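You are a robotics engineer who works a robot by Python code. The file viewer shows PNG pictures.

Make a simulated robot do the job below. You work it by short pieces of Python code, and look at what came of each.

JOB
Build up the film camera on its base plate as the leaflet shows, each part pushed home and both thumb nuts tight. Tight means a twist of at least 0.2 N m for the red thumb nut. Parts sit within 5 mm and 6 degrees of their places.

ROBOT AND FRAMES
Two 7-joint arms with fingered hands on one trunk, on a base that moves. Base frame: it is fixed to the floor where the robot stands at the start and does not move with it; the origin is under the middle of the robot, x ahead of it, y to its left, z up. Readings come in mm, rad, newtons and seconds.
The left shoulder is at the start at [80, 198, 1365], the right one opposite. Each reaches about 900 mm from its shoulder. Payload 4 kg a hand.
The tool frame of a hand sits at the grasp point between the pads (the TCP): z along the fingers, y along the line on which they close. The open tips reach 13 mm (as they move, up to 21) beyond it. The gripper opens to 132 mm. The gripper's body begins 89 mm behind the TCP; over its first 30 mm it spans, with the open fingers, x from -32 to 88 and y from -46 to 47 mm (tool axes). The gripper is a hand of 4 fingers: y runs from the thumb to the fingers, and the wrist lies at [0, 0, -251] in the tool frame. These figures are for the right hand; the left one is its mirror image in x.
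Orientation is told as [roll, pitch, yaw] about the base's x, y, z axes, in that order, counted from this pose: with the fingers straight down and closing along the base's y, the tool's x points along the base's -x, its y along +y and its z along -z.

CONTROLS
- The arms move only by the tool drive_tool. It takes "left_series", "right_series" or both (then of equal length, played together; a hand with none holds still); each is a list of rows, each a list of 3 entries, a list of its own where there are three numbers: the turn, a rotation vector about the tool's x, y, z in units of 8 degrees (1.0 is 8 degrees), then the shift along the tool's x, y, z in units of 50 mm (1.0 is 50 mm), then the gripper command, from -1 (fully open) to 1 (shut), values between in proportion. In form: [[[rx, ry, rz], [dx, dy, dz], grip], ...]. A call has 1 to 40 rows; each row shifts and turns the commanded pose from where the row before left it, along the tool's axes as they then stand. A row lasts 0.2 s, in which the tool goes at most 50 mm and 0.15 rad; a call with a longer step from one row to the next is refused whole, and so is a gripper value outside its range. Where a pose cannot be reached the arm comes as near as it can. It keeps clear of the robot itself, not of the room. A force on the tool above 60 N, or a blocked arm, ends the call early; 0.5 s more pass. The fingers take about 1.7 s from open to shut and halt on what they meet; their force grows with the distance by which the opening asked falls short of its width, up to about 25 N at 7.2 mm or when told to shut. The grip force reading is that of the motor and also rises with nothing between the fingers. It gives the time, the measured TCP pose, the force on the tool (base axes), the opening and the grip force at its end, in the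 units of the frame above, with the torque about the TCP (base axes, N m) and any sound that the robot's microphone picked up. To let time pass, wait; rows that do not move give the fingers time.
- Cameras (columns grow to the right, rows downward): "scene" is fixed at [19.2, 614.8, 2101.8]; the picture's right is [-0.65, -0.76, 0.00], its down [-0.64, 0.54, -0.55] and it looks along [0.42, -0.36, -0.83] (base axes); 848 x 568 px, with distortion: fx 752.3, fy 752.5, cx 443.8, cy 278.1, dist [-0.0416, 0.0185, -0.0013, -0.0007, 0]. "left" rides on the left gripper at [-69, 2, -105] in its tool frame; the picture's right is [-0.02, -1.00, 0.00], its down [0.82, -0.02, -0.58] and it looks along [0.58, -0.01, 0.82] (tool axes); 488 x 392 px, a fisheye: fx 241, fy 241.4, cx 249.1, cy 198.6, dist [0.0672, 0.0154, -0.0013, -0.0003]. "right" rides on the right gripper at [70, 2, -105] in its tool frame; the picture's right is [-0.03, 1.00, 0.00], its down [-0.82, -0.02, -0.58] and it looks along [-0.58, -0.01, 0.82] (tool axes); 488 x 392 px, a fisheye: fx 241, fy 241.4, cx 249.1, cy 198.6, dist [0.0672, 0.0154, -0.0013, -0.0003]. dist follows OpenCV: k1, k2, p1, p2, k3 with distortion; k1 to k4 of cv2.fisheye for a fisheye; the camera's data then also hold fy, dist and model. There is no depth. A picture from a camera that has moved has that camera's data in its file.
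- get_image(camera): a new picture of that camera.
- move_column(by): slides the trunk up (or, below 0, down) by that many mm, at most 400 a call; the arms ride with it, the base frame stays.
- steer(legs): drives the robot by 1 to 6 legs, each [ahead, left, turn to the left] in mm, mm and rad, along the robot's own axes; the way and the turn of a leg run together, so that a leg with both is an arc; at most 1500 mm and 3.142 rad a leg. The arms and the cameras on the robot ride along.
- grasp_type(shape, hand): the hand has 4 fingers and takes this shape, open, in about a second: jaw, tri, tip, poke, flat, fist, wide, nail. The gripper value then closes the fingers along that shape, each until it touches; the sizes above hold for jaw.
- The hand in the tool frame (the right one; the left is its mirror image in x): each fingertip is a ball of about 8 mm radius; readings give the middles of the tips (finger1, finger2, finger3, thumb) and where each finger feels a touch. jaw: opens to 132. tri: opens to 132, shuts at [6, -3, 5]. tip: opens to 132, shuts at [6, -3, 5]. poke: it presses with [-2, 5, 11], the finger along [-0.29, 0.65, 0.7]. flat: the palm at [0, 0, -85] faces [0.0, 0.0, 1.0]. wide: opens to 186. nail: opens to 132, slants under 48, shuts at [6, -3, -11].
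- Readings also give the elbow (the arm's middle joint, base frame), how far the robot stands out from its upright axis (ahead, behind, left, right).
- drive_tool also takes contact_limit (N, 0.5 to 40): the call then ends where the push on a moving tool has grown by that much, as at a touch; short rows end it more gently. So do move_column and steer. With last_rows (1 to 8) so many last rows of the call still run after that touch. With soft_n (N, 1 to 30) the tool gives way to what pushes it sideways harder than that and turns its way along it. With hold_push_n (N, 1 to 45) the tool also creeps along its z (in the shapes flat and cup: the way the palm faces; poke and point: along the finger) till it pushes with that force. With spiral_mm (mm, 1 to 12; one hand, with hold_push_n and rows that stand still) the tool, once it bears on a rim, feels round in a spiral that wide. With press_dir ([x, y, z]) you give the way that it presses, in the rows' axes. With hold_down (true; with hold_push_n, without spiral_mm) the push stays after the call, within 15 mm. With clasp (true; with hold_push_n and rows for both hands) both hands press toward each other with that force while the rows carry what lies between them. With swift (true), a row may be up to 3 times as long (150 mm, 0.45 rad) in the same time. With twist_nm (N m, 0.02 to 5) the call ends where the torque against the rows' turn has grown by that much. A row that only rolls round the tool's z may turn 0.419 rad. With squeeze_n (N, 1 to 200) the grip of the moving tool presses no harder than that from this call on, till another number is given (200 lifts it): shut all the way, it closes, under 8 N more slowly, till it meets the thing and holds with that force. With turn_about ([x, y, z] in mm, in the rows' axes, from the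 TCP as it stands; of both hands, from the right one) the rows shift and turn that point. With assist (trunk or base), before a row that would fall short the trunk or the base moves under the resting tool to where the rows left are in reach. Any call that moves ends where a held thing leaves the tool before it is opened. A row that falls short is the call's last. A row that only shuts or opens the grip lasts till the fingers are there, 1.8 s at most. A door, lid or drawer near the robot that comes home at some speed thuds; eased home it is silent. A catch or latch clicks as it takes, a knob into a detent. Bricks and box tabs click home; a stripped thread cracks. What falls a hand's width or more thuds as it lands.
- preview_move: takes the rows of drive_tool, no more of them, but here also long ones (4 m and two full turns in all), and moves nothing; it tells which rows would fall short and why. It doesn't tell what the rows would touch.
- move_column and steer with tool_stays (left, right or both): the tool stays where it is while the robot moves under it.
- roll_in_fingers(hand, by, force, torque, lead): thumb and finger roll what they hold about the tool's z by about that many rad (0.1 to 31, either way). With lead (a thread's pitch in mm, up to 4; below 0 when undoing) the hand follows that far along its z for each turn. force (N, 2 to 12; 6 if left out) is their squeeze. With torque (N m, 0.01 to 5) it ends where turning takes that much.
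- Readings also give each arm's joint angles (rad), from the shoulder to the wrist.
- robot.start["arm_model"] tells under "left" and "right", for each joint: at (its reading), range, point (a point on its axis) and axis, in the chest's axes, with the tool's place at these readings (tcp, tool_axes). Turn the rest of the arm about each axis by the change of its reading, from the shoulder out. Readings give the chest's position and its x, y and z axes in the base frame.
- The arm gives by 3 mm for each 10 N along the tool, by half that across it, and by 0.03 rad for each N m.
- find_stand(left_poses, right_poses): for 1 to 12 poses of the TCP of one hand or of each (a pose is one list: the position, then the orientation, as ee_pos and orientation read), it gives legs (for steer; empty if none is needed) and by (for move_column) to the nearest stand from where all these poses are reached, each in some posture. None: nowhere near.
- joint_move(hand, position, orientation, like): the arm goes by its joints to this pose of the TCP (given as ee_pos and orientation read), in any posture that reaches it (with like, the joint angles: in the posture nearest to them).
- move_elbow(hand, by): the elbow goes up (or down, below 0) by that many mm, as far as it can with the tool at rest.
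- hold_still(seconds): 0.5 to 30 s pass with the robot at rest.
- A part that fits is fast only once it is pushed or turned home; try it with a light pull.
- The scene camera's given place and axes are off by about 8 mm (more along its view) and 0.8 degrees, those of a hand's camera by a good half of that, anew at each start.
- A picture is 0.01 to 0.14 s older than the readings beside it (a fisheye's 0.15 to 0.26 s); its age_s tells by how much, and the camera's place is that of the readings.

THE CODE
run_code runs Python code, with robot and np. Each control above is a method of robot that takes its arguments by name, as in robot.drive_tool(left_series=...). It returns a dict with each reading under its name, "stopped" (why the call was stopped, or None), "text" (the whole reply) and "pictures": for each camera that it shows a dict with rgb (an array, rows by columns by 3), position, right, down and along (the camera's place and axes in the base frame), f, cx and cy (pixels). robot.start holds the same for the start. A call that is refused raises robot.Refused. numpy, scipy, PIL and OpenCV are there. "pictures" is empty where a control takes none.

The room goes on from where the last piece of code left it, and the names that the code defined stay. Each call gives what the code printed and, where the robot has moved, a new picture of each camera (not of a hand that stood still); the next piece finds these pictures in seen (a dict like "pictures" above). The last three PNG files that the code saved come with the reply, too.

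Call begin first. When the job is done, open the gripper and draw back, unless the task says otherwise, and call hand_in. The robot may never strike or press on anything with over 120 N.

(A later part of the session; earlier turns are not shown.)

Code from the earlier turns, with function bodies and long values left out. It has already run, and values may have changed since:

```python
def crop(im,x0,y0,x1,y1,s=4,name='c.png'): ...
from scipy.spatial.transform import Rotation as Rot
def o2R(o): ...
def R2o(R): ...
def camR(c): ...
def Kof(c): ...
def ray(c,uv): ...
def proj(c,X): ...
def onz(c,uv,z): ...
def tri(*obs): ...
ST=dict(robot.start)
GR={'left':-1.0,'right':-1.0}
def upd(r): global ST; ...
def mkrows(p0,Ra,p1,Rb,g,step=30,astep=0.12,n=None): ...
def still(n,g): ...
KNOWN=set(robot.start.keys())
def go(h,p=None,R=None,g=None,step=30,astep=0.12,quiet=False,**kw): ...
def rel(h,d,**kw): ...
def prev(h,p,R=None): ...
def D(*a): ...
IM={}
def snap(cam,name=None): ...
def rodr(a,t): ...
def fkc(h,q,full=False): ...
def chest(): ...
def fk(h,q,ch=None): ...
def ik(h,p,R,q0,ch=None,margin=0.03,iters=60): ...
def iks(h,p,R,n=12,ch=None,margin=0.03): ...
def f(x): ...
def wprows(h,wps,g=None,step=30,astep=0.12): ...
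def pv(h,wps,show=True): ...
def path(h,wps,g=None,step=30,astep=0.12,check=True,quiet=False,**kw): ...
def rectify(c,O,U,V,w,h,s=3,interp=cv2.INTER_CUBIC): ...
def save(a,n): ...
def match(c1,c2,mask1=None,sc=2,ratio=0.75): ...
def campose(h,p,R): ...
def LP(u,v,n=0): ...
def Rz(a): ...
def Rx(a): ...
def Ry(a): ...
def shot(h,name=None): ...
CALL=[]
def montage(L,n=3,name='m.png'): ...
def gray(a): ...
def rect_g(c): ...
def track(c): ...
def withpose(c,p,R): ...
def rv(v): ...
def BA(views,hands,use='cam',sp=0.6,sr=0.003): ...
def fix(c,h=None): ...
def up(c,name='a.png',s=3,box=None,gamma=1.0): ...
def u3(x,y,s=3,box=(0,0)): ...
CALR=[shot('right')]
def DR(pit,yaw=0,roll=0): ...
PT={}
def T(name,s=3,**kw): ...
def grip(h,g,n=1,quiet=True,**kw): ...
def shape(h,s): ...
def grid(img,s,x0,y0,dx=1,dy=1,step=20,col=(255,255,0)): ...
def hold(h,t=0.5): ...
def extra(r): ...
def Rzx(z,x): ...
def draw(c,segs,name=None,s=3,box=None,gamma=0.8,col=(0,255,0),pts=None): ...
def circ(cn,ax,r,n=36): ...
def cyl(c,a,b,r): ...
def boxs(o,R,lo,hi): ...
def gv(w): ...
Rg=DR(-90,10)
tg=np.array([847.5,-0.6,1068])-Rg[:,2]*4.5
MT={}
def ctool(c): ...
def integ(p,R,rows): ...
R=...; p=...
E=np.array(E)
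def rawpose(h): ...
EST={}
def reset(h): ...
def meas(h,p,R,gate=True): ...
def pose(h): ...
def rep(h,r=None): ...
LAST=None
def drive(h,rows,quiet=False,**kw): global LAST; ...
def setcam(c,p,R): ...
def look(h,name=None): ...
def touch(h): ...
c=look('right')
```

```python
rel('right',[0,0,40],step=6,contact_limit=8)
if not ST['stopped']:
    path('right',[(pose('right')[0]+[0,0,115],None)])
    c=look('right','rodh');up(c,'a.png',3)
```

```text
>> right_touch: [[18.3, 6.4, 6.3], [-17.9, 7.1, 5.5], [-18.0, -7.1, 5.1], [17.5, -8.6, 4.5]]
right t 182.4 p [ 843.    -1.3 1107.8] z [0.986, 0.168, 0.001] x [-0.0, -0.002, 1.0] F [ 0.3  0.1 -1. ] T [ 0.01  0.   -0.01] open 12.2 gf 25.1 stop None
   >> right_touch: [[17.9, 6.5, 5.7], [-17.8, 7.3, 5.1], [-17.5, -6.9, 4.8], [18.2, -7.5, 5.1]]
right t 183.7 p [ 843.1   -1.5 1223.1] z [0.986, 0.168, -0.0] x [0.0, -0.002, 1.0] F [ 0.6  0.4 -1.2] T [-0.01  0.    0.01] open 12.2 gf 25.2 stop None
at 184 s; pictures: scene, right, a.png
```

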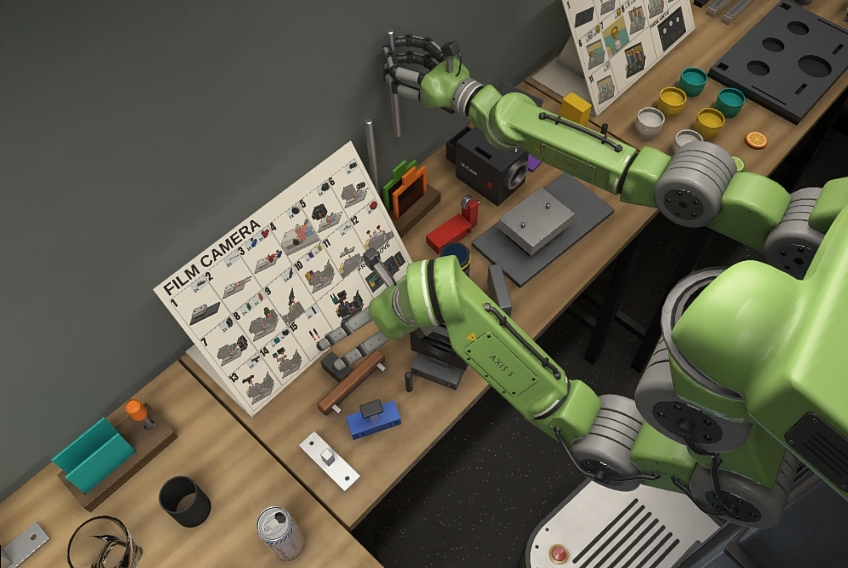

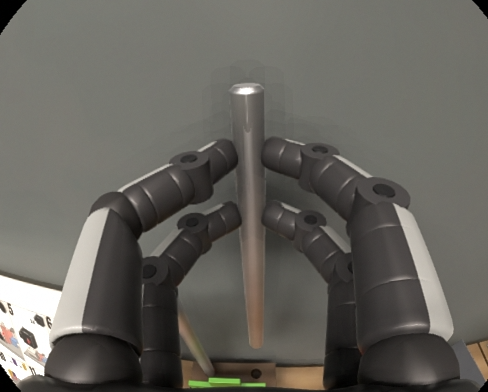

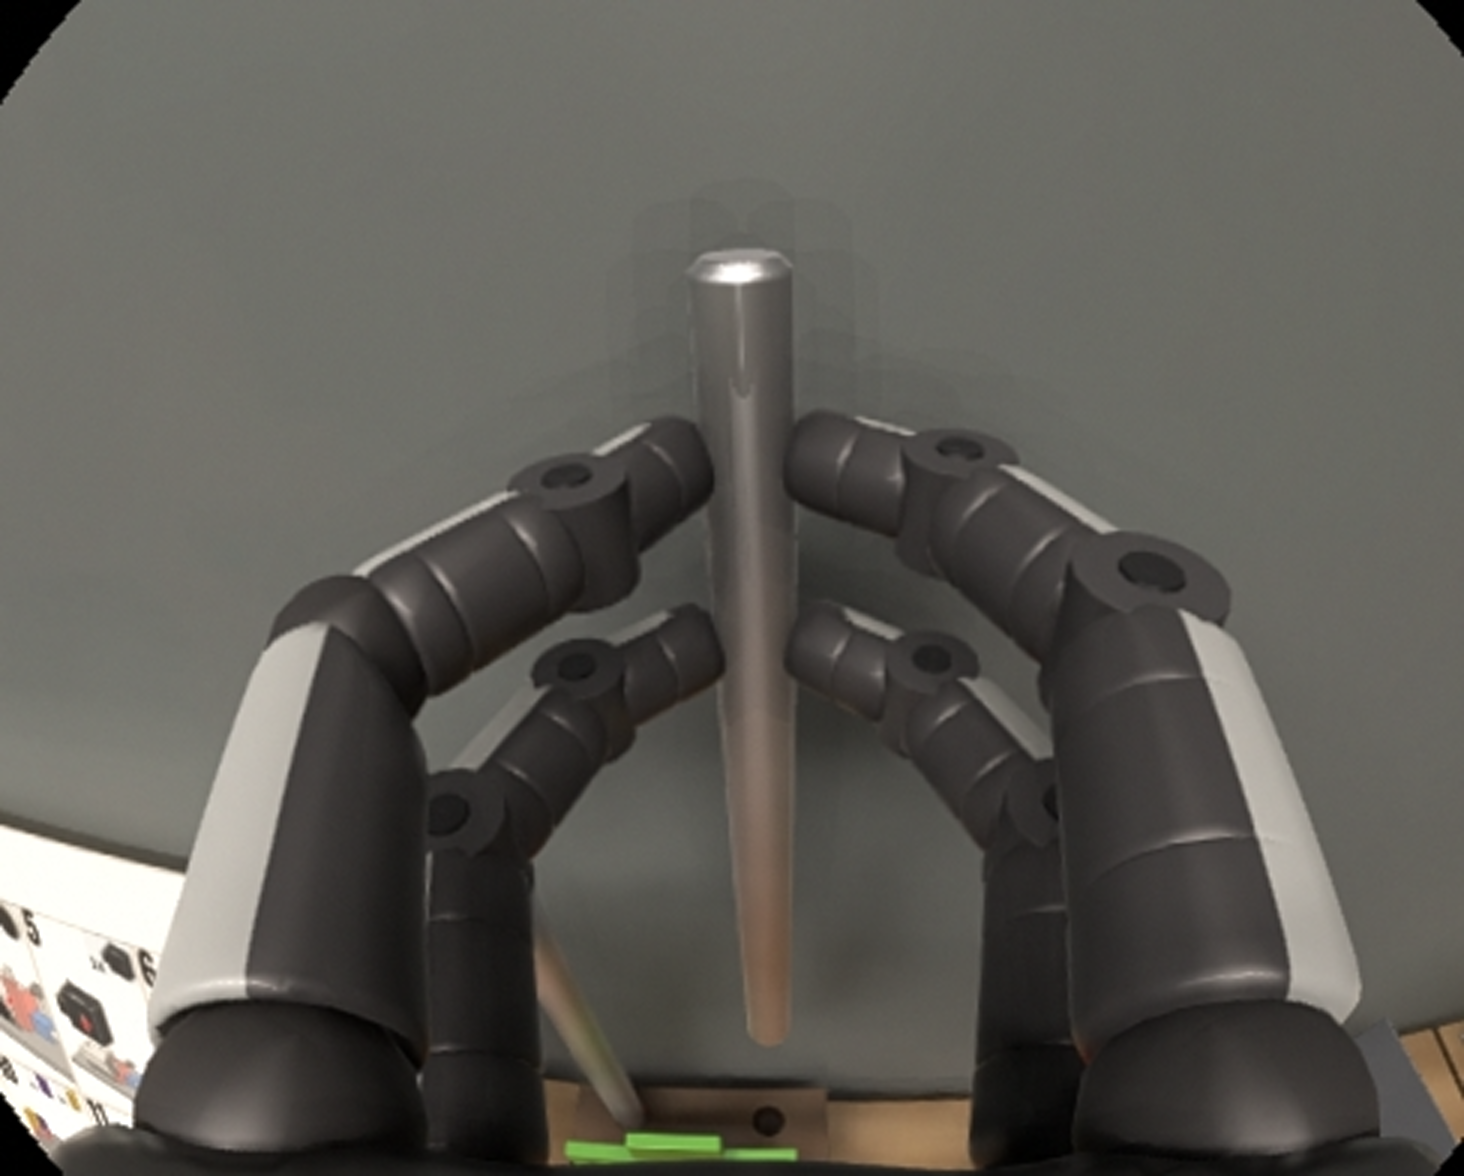

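```python
def setbase(O,yaw):
    global BO,BYAW,AX,LX,BR_
    BO=np.array(O,float);BYAW=yaw;AX=Rz(yaw)@[0,-1,0];LX=Rz(yaw)@[1,0,0];BR_=np.array([AX,LX,[0,0,1]]).T
setbase([575.3,-185.3,0],1.05)
def B(a,l,z): return BO+AX*a+LX*l+[0,0,z]
def Bi(p): return BR_.T@(np.array(p)-BO) if np.ndim(p)==1 else (np.array(p)-BO)@BR_
Rins=Rzx([0,0,-1],AX)
path('right',[((740,-120,1225),DR(-85,0)),((660,-280,1170),DR(-35,-5)),((620,-350,1080),DR(0,-20)),(B(225,30,1030),Rins)],astep=0.09,step=25)
c=look('right','rodh2');up(c,'a.png',3)
print(ST['right_joint angles'],ST['right_elbow'])
```

```text
>> right_touch: [[17.5, 7.2, 5.7], [-17.6, 6.6, 5.4], [-18.2, -7.5, 5.3], [17.8, -7.0, 4.8]]
right t 193.2 p [ 610.2 -409.7 1028.4] z [0.001, 0.005, -1.0] x [0.018, -1.0, -0.005] F [ 0.2 -0.9 -1.5] T [-0.03  0.01 -0.01] open 12.1 gf 25.2 stop None
[0.382, 0.578, 0.726, 0.452, 2.374, 2.19, -1.173] [325.8, -294.1, 1261.0]
at 194 s; pictures: scene, right, a.png
```

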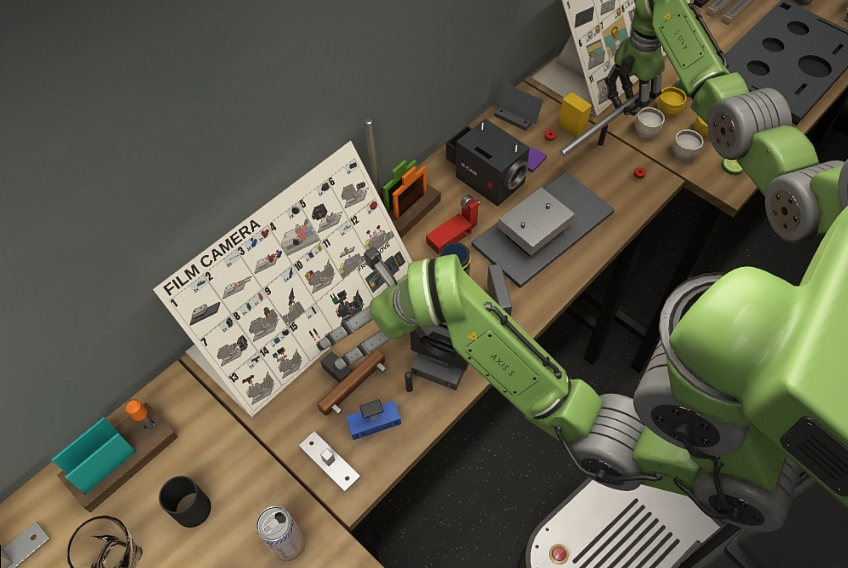

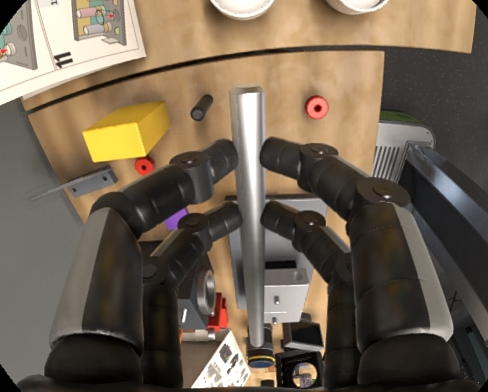

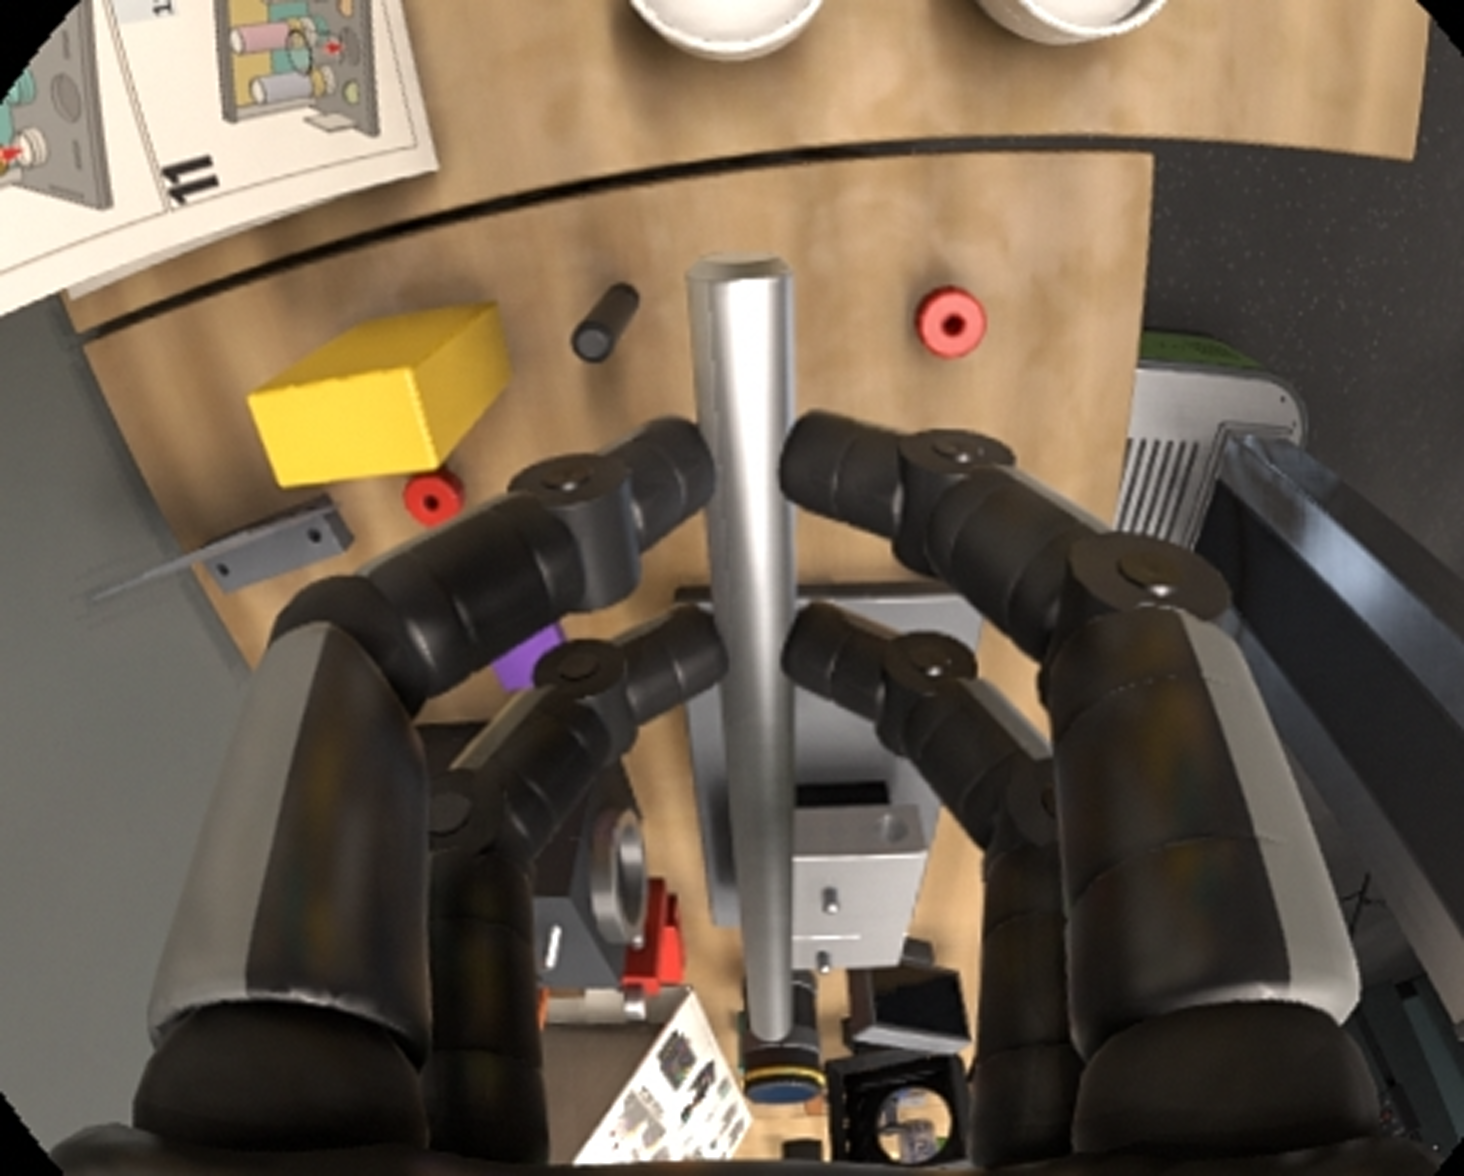

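```python
sc=look('scene');X,e=tri((sc,(563,153)),(IM['rodh2'],u3(770,1030)));p,R=pose('right');print(X,e,R.T@(X-p))
go('right',B(225,30,919.5),Rins,step=20,contact_limit=5)
shape('left','jaw')
def Rcam(h,z,upv=(0,0,1)):
    # fingers along z, camera on the side of upv
    return Rzx(z,np.array(upv,float)*(1 if h=='right' else -1))
Rv=Rcam('left',[0.85,-0.45,-0.25])
pv('left',[((450,60,1130),Rcam('left',[0.6,-0.4,-0.7])),((450,-90,1030),Rv),((460,-120,935),Rv)])
```

```text
[ 604.44 -210.82 1024.57] [[-0.6, -0.6], [1.4, -0.7]] [-199.49    2.84    4.68]
   >> right_touch: [[17.5, 7.0, 4.6], [-17.9, 6.2, 4.8], [-17.4, -7.2, 4.6], [18.1, -7.5, 4.9]]
right t 198.4 p [ 609.  -410.2  919.5] z [0.0, -0.001, -1.0] x [0.019, -1.0, 0.001] F [-0.2  0.6 -0.7] T [-0.06  0.02  0.02] open 12.2 gf 24.6 stop None
preview 14 ['every row is in reach']
at 199 s; pictures: scene, right, left
```

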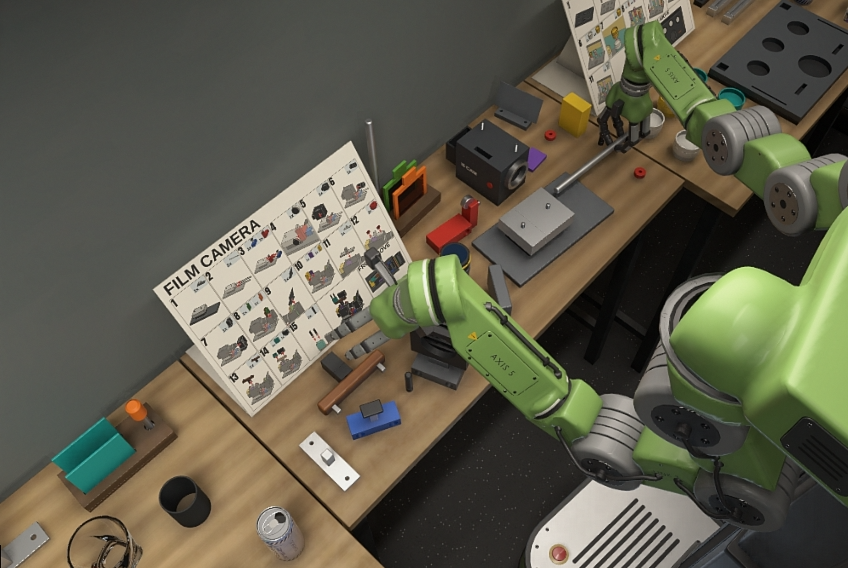

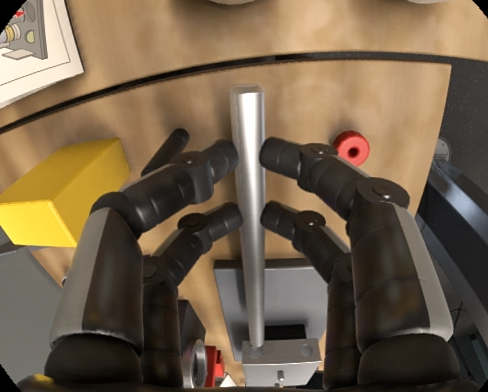

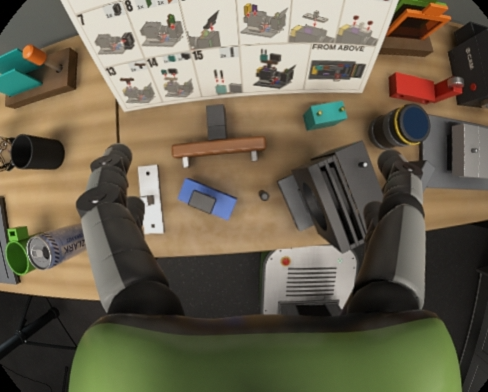

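```python
T('mon1',SR0=(584,737),SL2=(975,522));T('mon2',SR0=(617,766),SL2=(1017,544));T('mon3',SR0=(495,917),SL2=(931,738));T('mon4',SR0=(459,888),SL2=(892,724))
path('left',[((450,60,1130),Rcam('left',[0.6,-0.4,-0.7])),((450,-100,1030),Rv),((465,-140,945),Rv)],astep=0.1)
cl=look('left','V1');cr=look('right','V1r')
def basemodel():
    S=boxs(BO,BR_,(-120,-45.5,900.5),(0,45.5,929))
    for l in(-30,30): S.append(circ(B(0,l,914.5),AX,8))
    return S
def inh(h,v):
    p,R=pose(h);return p+np.array(v,float)@R.T
ra,rb=np.array([-199.5,0,5]),np.array([50,0,5])
draw(cl,basemodel()+cyl(cl,inh('right',ra),inh('right',rb),7.5),'a.png',5,(150,20,440,220))
draw(cr,basemodel()+cyl(cr,inh('right',ra),inh('right',rb),7.5),'b.png',8,(200,280,340,392))
```

```text
mon1 [546.   29.5 938.1] e 1.3
mon2 [535.9  13.4 941.5] e 0.3
mon3 [457.3  59.3 942.4] e 0.1
mon4 [467.9  76.2 944.2] e 0.1
   >> right_touch: [[17.3, 7.3, 4.7], [-18.2, 7.5, 5.7], [-17.7, -7.3, 5.1], [17.9, -7.0, 5.2]]
   >> stops so far: 1
   >> stopped in row 3 (left hand): the arm was blocked (arm near the robot's body); the commanded pose is now the measured one
left t 200.3 p [ 493.2  266.4 1121.4] z [0.527, -0.048, -0.848] x [-0.846, 0.064, -0.529] F [ 0.1 -0.8  0.6] T [-0.04  0.01  0.  ] open 131.9 gf 0.1 stop stopped in row 3 (left hand): the arm was blocked (arm near the robot's body); the commanded pose is now the measured one
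at 201 s; pictures: scene, left, a.png, b.png
```

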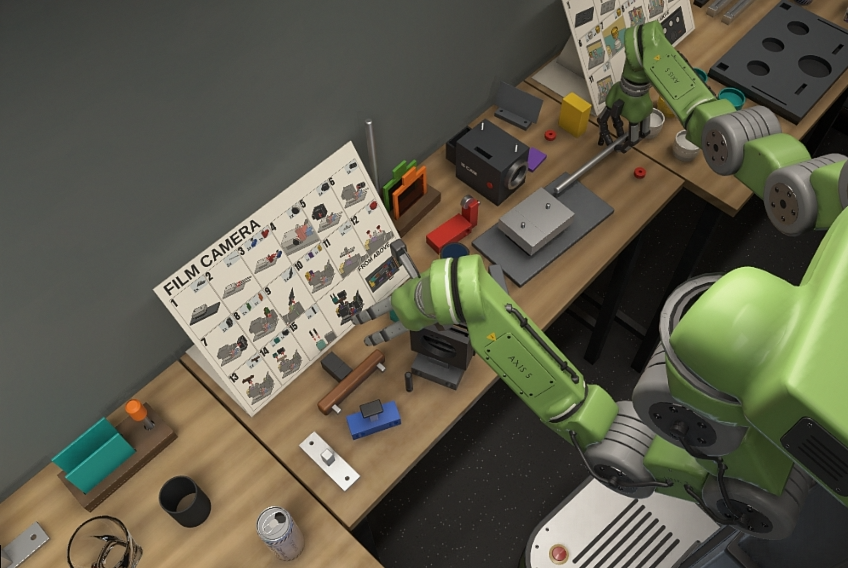

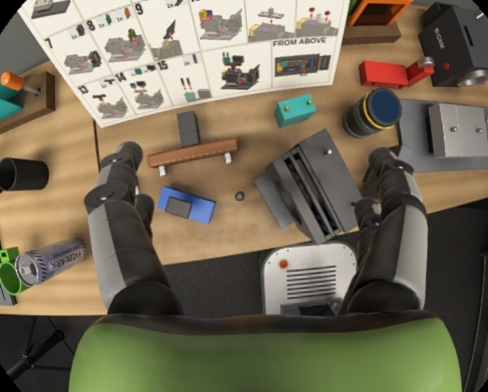

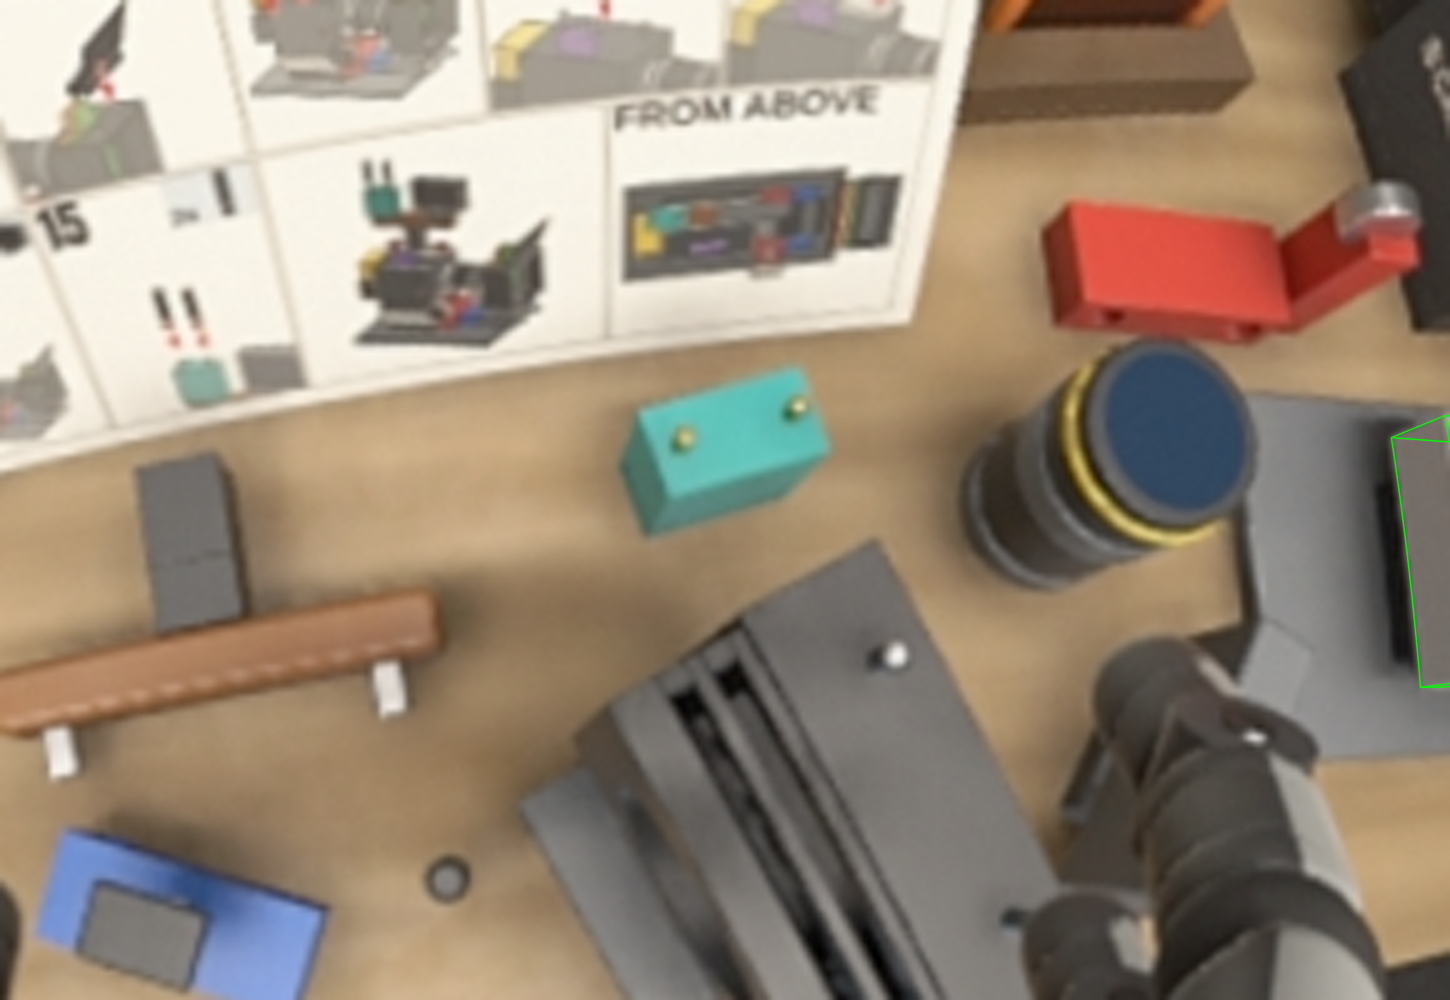

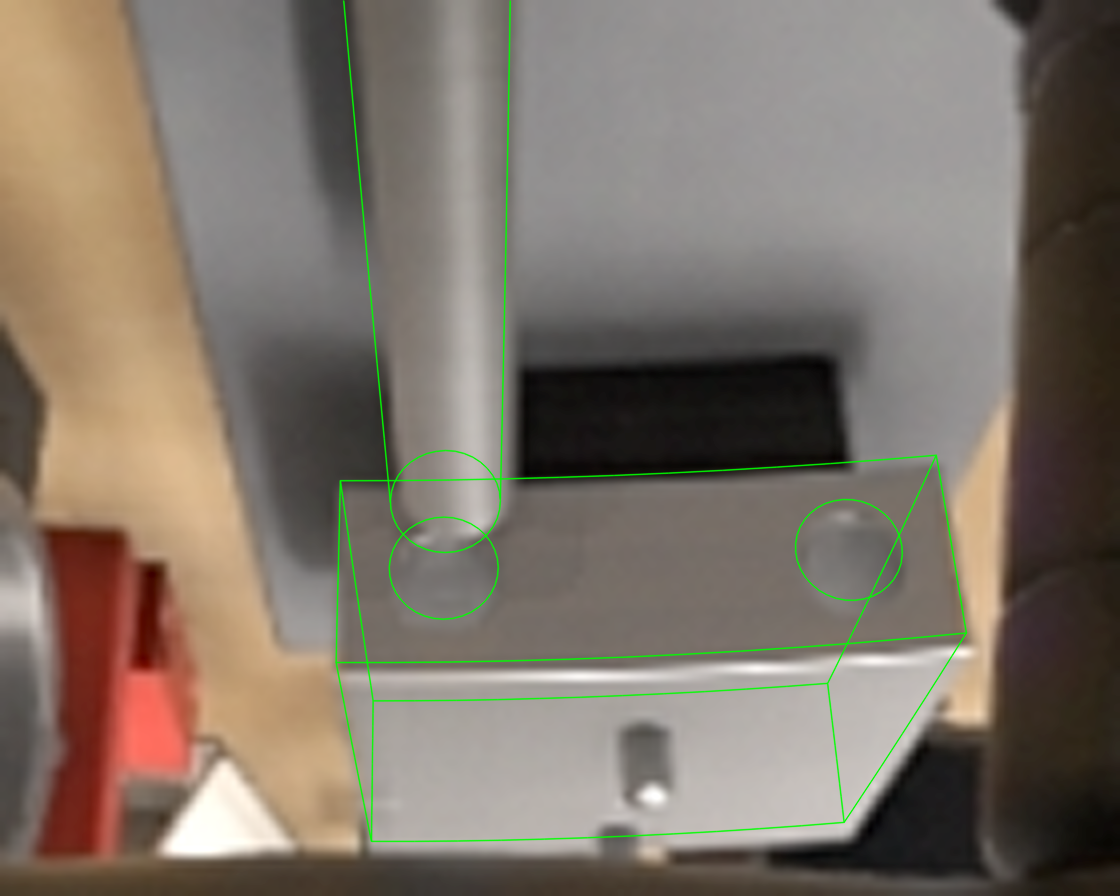

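```python
print(ST['left_joint angles'],ST['left_elbow']);print(fk('left',ST['left_joint angles'])[2])
def simpath(h,wps,show=True):
    p0,Ra=pose(h);q=np.array(ST[h+'_joint angles']);out=[]
    for w in wps:
        p=p0 if w[0] is None else np.array(w[0],float);R=Ra if w[1] is None else w[1]
        v=Rot.from_matrix(Ra.T@R).as_rotvec();n=int(max(2,np.linalg.norm(p-p0)/30,np.linalg.norm(v)/0.12))
        for t in np.linspace(0,1,n+1)[1:]:
            q,e,a=ik(h,p0+(p-p0)*t,Ra@rv(v*t),q)
        pts=fk(h,q)[2]
        if show: print('q',q,'err %.1f %.2f'%(e,a),'j3',np.round(pts[2]),'j4',np.round(pts[3]),'wrist',np.round(pts[5]))
        p0,Ra=p,R
W=[((600,220,1110),Rcam('left',[0.5,-0.15,-0.85])),((600,-20,1080),Rcam('left',[0.7,-0.45,-0.55])),((500,-120,1010),Rv),((465,-140,945),Rv)]
simpath('left',W);pv('left',W)
```

```text
[0.284, -0.7, 1.395, 1.543, 0.923, -2.112, 2.014] [103.5, 203.7, 1175.3]
[[  82.13  196.84 1508.94]
 [  82.    196.9  1408.94]
 [ -22.06  166.78 1280.58]
 [ 107.63  204.71 1174.48]
 [ 202.73  232.39 1206.54]
 [ 359.38  277.96 1334.78]
 [ 396.35  274.55 1275.43]]
q [ 0.15 -0.24  1.26  1.13  0.9  -2.01  1.87] err 0.0 0.00 j3 [  42.  191. 1246.] j4 [ 202.  216. 1188.] wrist [ 474.  258. 1324.]
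q [-0.29 -0.36  0.94  1.4   0.6  -1.21  1.61] err 0.0 0.00 j3 [  25.  214. 1252.] j4 [ 142.  179. 1131.] wrist [ 424.   93. 1219.]
q [-0.79 -0.44  0.54  1.52 -0.64 -0.49  2.49] err 0.0 0.00 j3 [  31.  248. 1257.] j4 [  68.  211. 1093.] wrist [ 285.   -6. 1073.]
q [-0.92 -0.21  0.09  1.6  -1.05 -0.53  2.97] err 0.0 0.00 j3 [  60.  226. 1245.] j4 [  69.  214. 1074.] wrist [ 250.  -26. 1008.]
preview 15 ['every row is in reach']
at 201 s; pictures: scene
```

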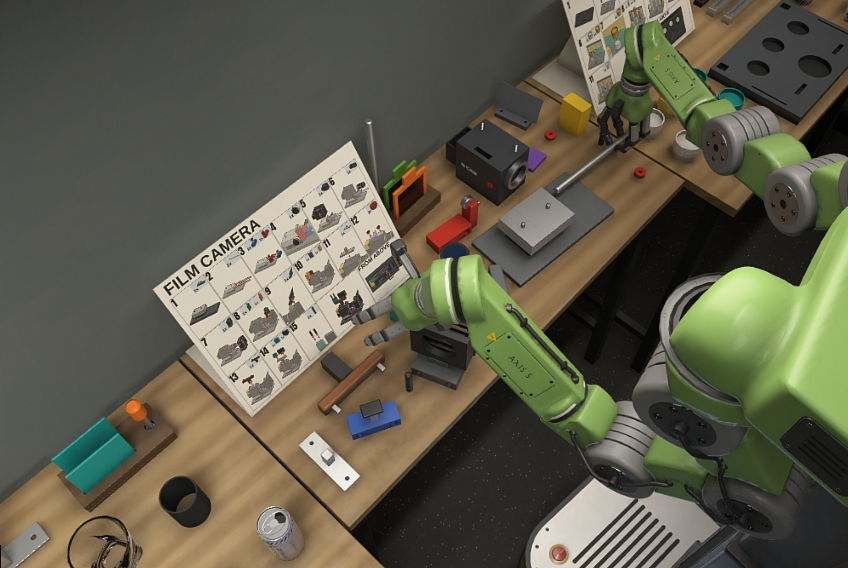

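```python
def extra(r):
    for l in r['text'].split('\n'):
        k=l.split(':')[0]
        if k not in KNOWN and l.strip() and 'joints allow' not in k and 'mean force' not in k and not k.endswith('_touch'): print('   >>',l[:500])
path('left',W,astep=0.1)
cl=look('left','V1');cr=look('right','V1r');rep('right')
draw(cl,basemodel()+cyl(cl,inh('right',ra),inh('right',rb),7.5),'a.png',5,(150,20,440,220))
```

```text
>> stops so far: 1
left t 206.2 p [ 464.9 -141.   945.9] z [0.856, -0.453, -0.249] x [-0.22, 0.117, -0.968] F [-0.6  0.3  0.2] T [0.   0.01 0.  ] open 131.9 gf 0.1 stop None
right t 207.2 p [ 609.  -411.1  919.5] z [0.001, -0.002, -1.0] x [0.019, -1.0, 0.002] F [ 0.   0.1 -0.2] T [-0.06 -0.02  0.02] open 12.6 gf 25.0 stop None
at 207 s; pictures: scene, left, a.png
```

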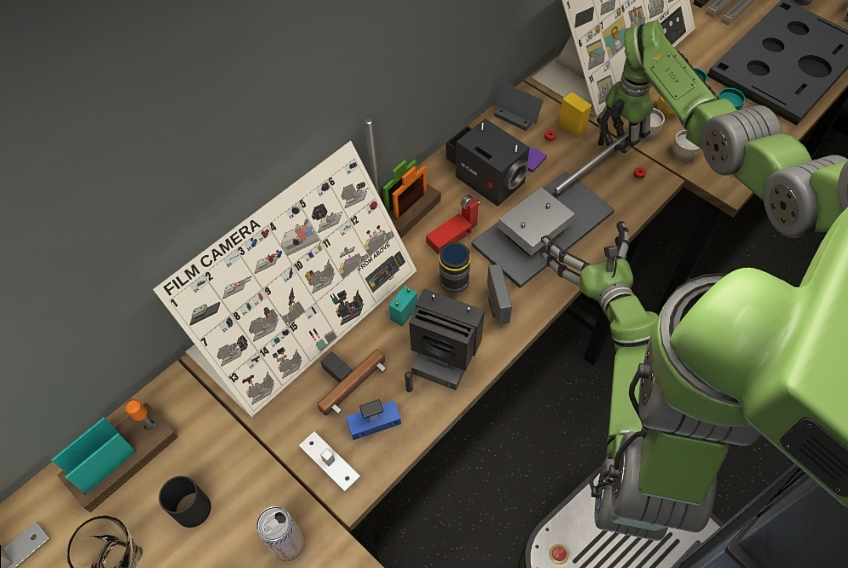

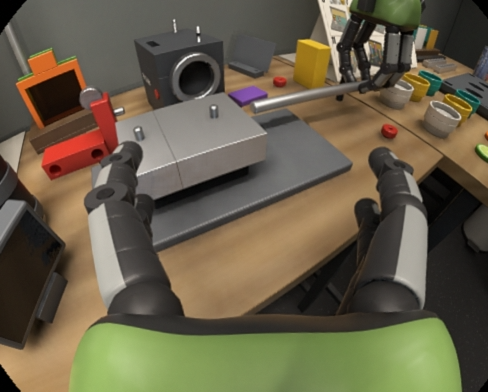

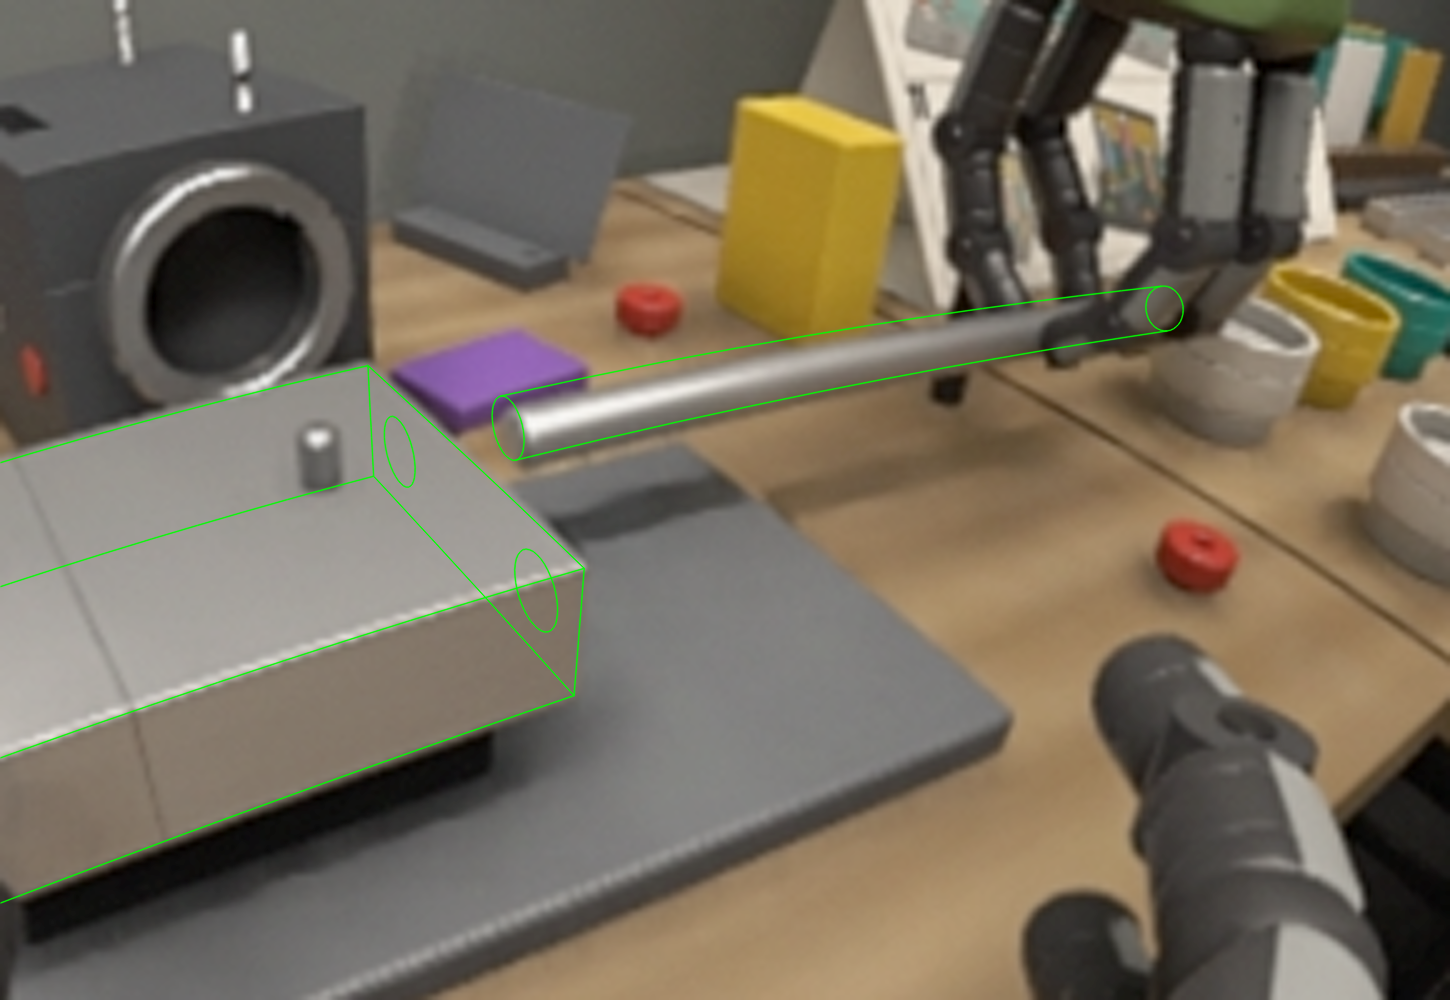

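```python
go('right',B(212,31,919.8),Rins,step=10,quiet=True)
go('right',B(185,31,919.8),Rins,step=3,contact_limit=5)
hold('right');print(ST['right_mean force'],ST['right_wrist_torque'],Bi(pose('right')[0]))
cl=look('left');draw(cl,basemodel()+cyl(cl,inh('right',ra),inh('right',rb),7.5),'a.png',4,(150,20,440,220))
```

```text
>> stops so far: 1
   >> stops so far: 1
   >> stopped in row 7 (right hand): the force on the tool changed by as much as was asked; the commanded pose now lies on the row's line, as far along as the tool got
right t 209.8 p [ 609.3 -383.8  919.9] z [0.002, -0.003, -1.0] x [0.02, -1.0, 0.003] F [ 0.3 -1.9  0.2] T [-0.07  0.02 -0.03] open 12.6 gf 25.3 stop stopped in row 7 (right hand): the force on the tool changed by as much as was asked; the commanded pose now lies on the row's line, as far along as the tool got
[-0.2, -2.69, -1.09] [0.0, 0.01, 0.04] [199.11  30.36 919.9 ]
at 211 s; pictures: scene, right, a.png
```

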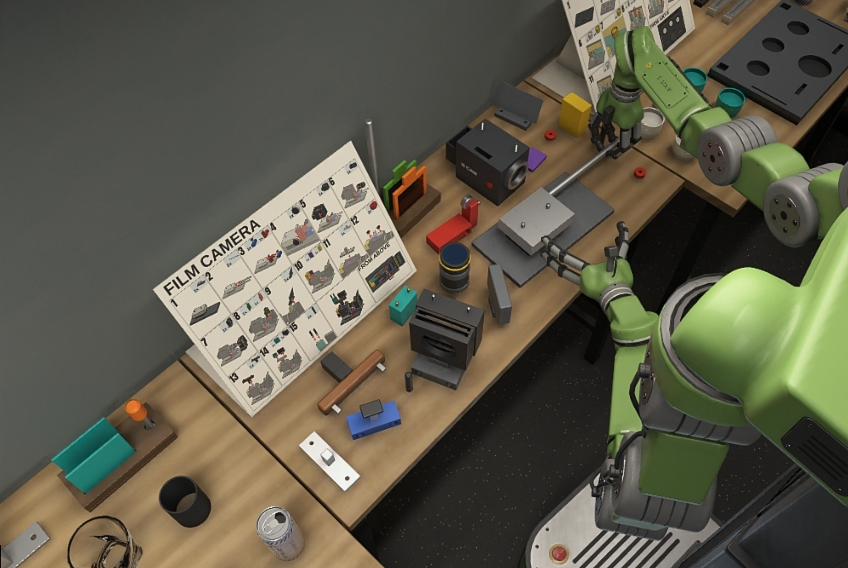

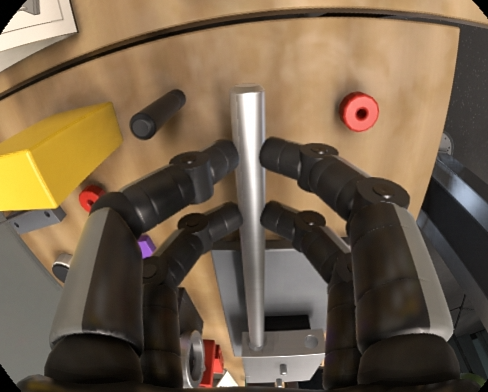

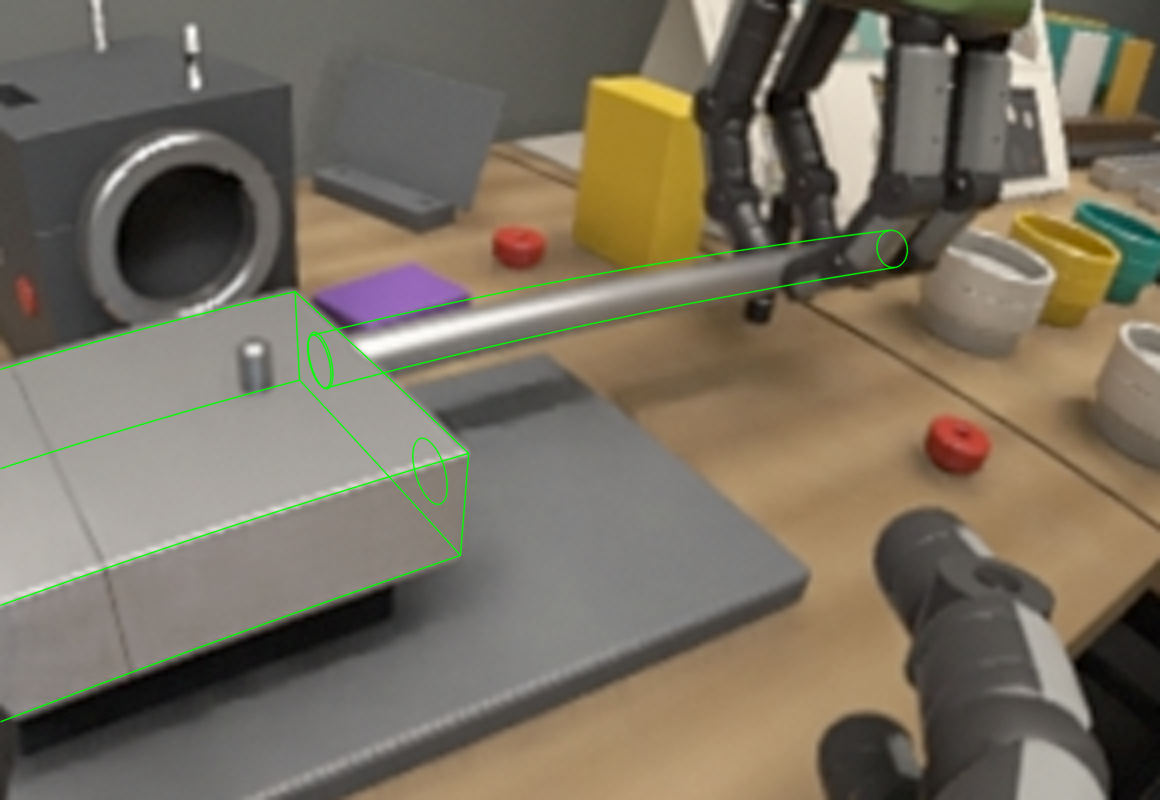

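```python
cr=look('right')
a=up(cr,None,10,(230,315,340,375));b=up(IM['V1r'],None,10,(230,315,340,375))
montage([a,b],1,'a.png')
draw(cl,basemodel()+cyl(cl,inh('right',ra),inh('right',rb),7.5),'b.png',10,(210,80,330,140))
```

```text
at 211 s; pictures: scene, a.png, b.png
```

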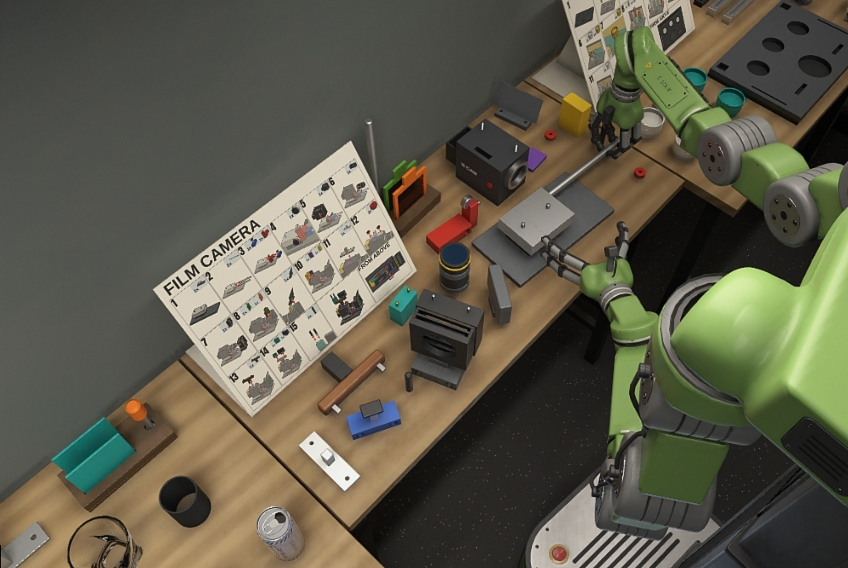

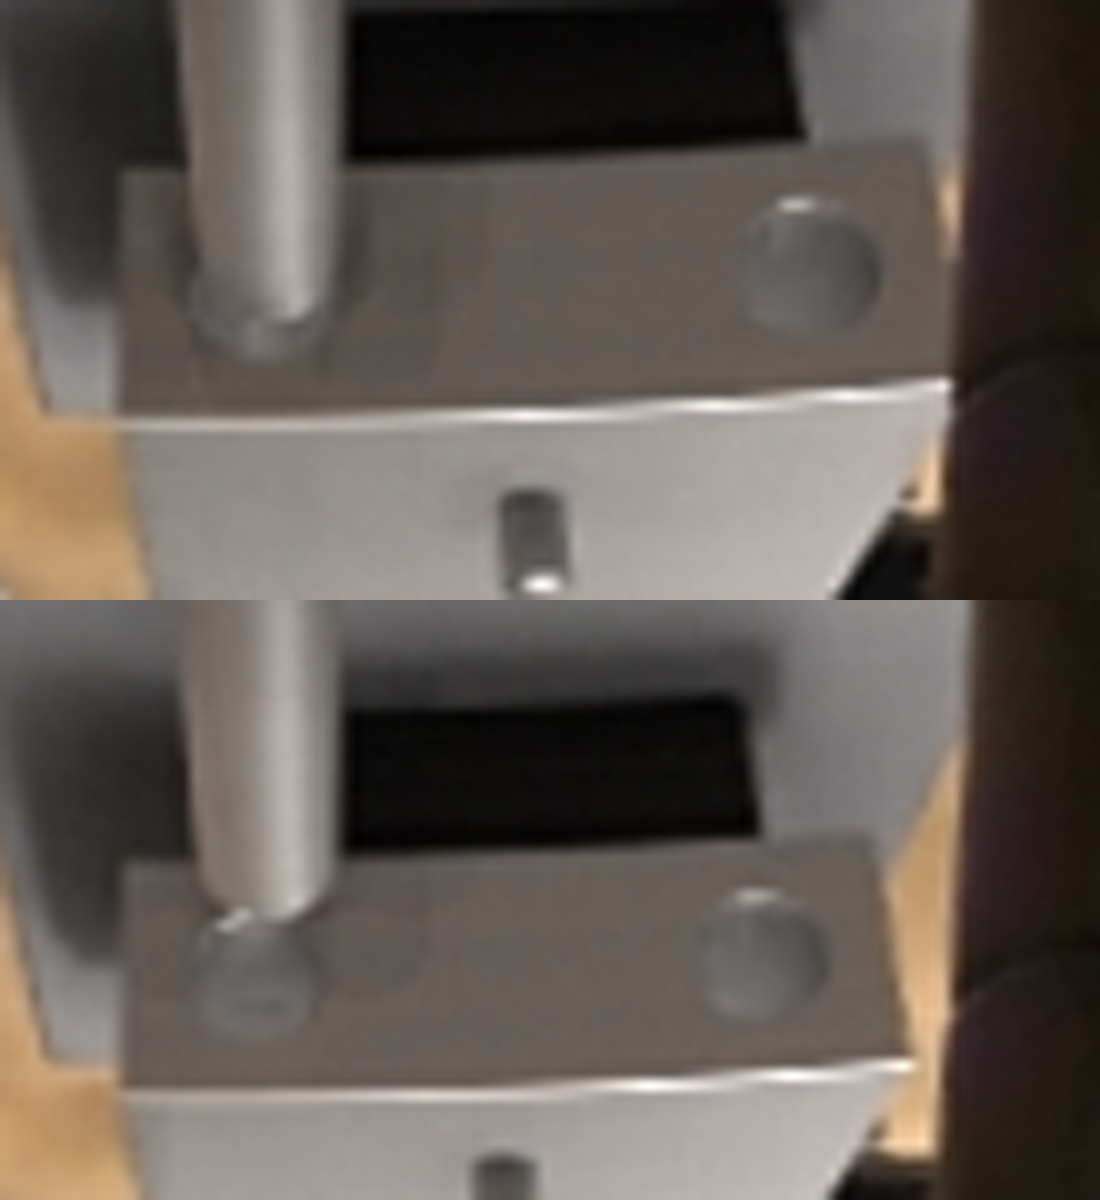

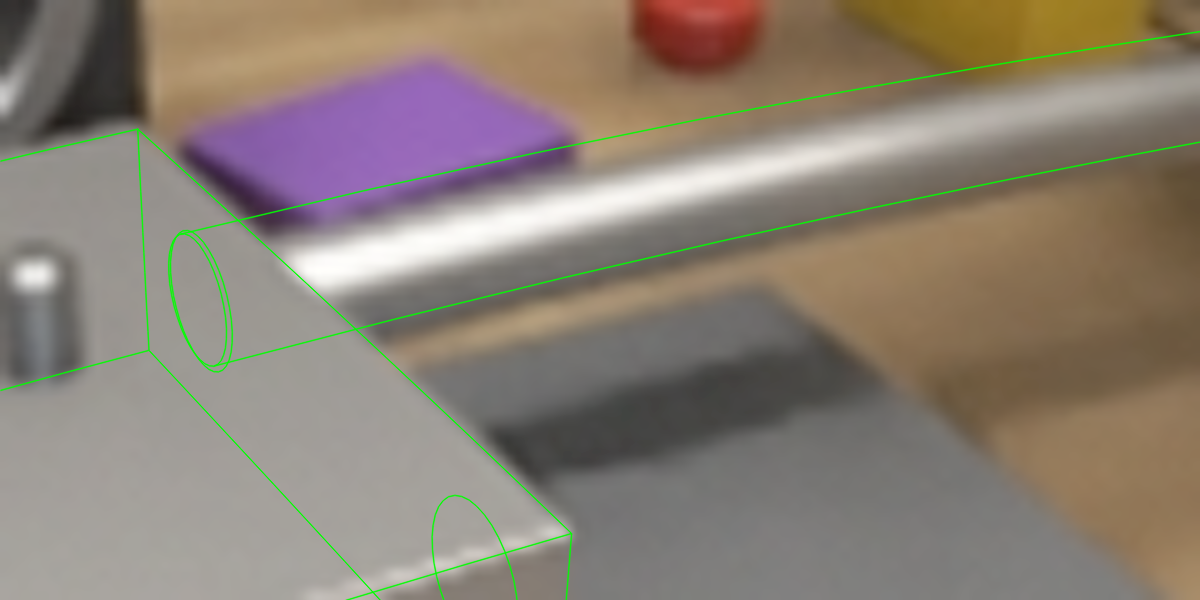

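```python
go('right',B(202,30.6,922.8),Rins,step=4)
cr=look('right');cl=look('left');rep('right')
up(cr,'a.png',10,(230,315,340,375))
draw(cl,basemodel()+cyl(cl,inh('right',ra),inh('right',rb),7.5),'b.png',8,(210,60,380,140))
```

```text
>> stops so far: 1
right t 212.0 p [ 609.3 -386.6  922.9] z [0.0, -0.001, -1.0] x [0.019, -1.0, 0.001] F [ 0.8 -0.7 -0.7] T [-0.06  0.01  0.02] open 12.6 gf 24.9 stop None
right t 213.0 p [ 609.5 -386.9  922.9] z [0.0, -0.002, -1.0] x [0.019, -1.0, 0.002] F [ 1.3 -0.3 -1. ] T [-0.03  0.   -0.02] open 12.6 gf 24.7 stop None
at 213 s; pictures: scene, a.png, b.png
```

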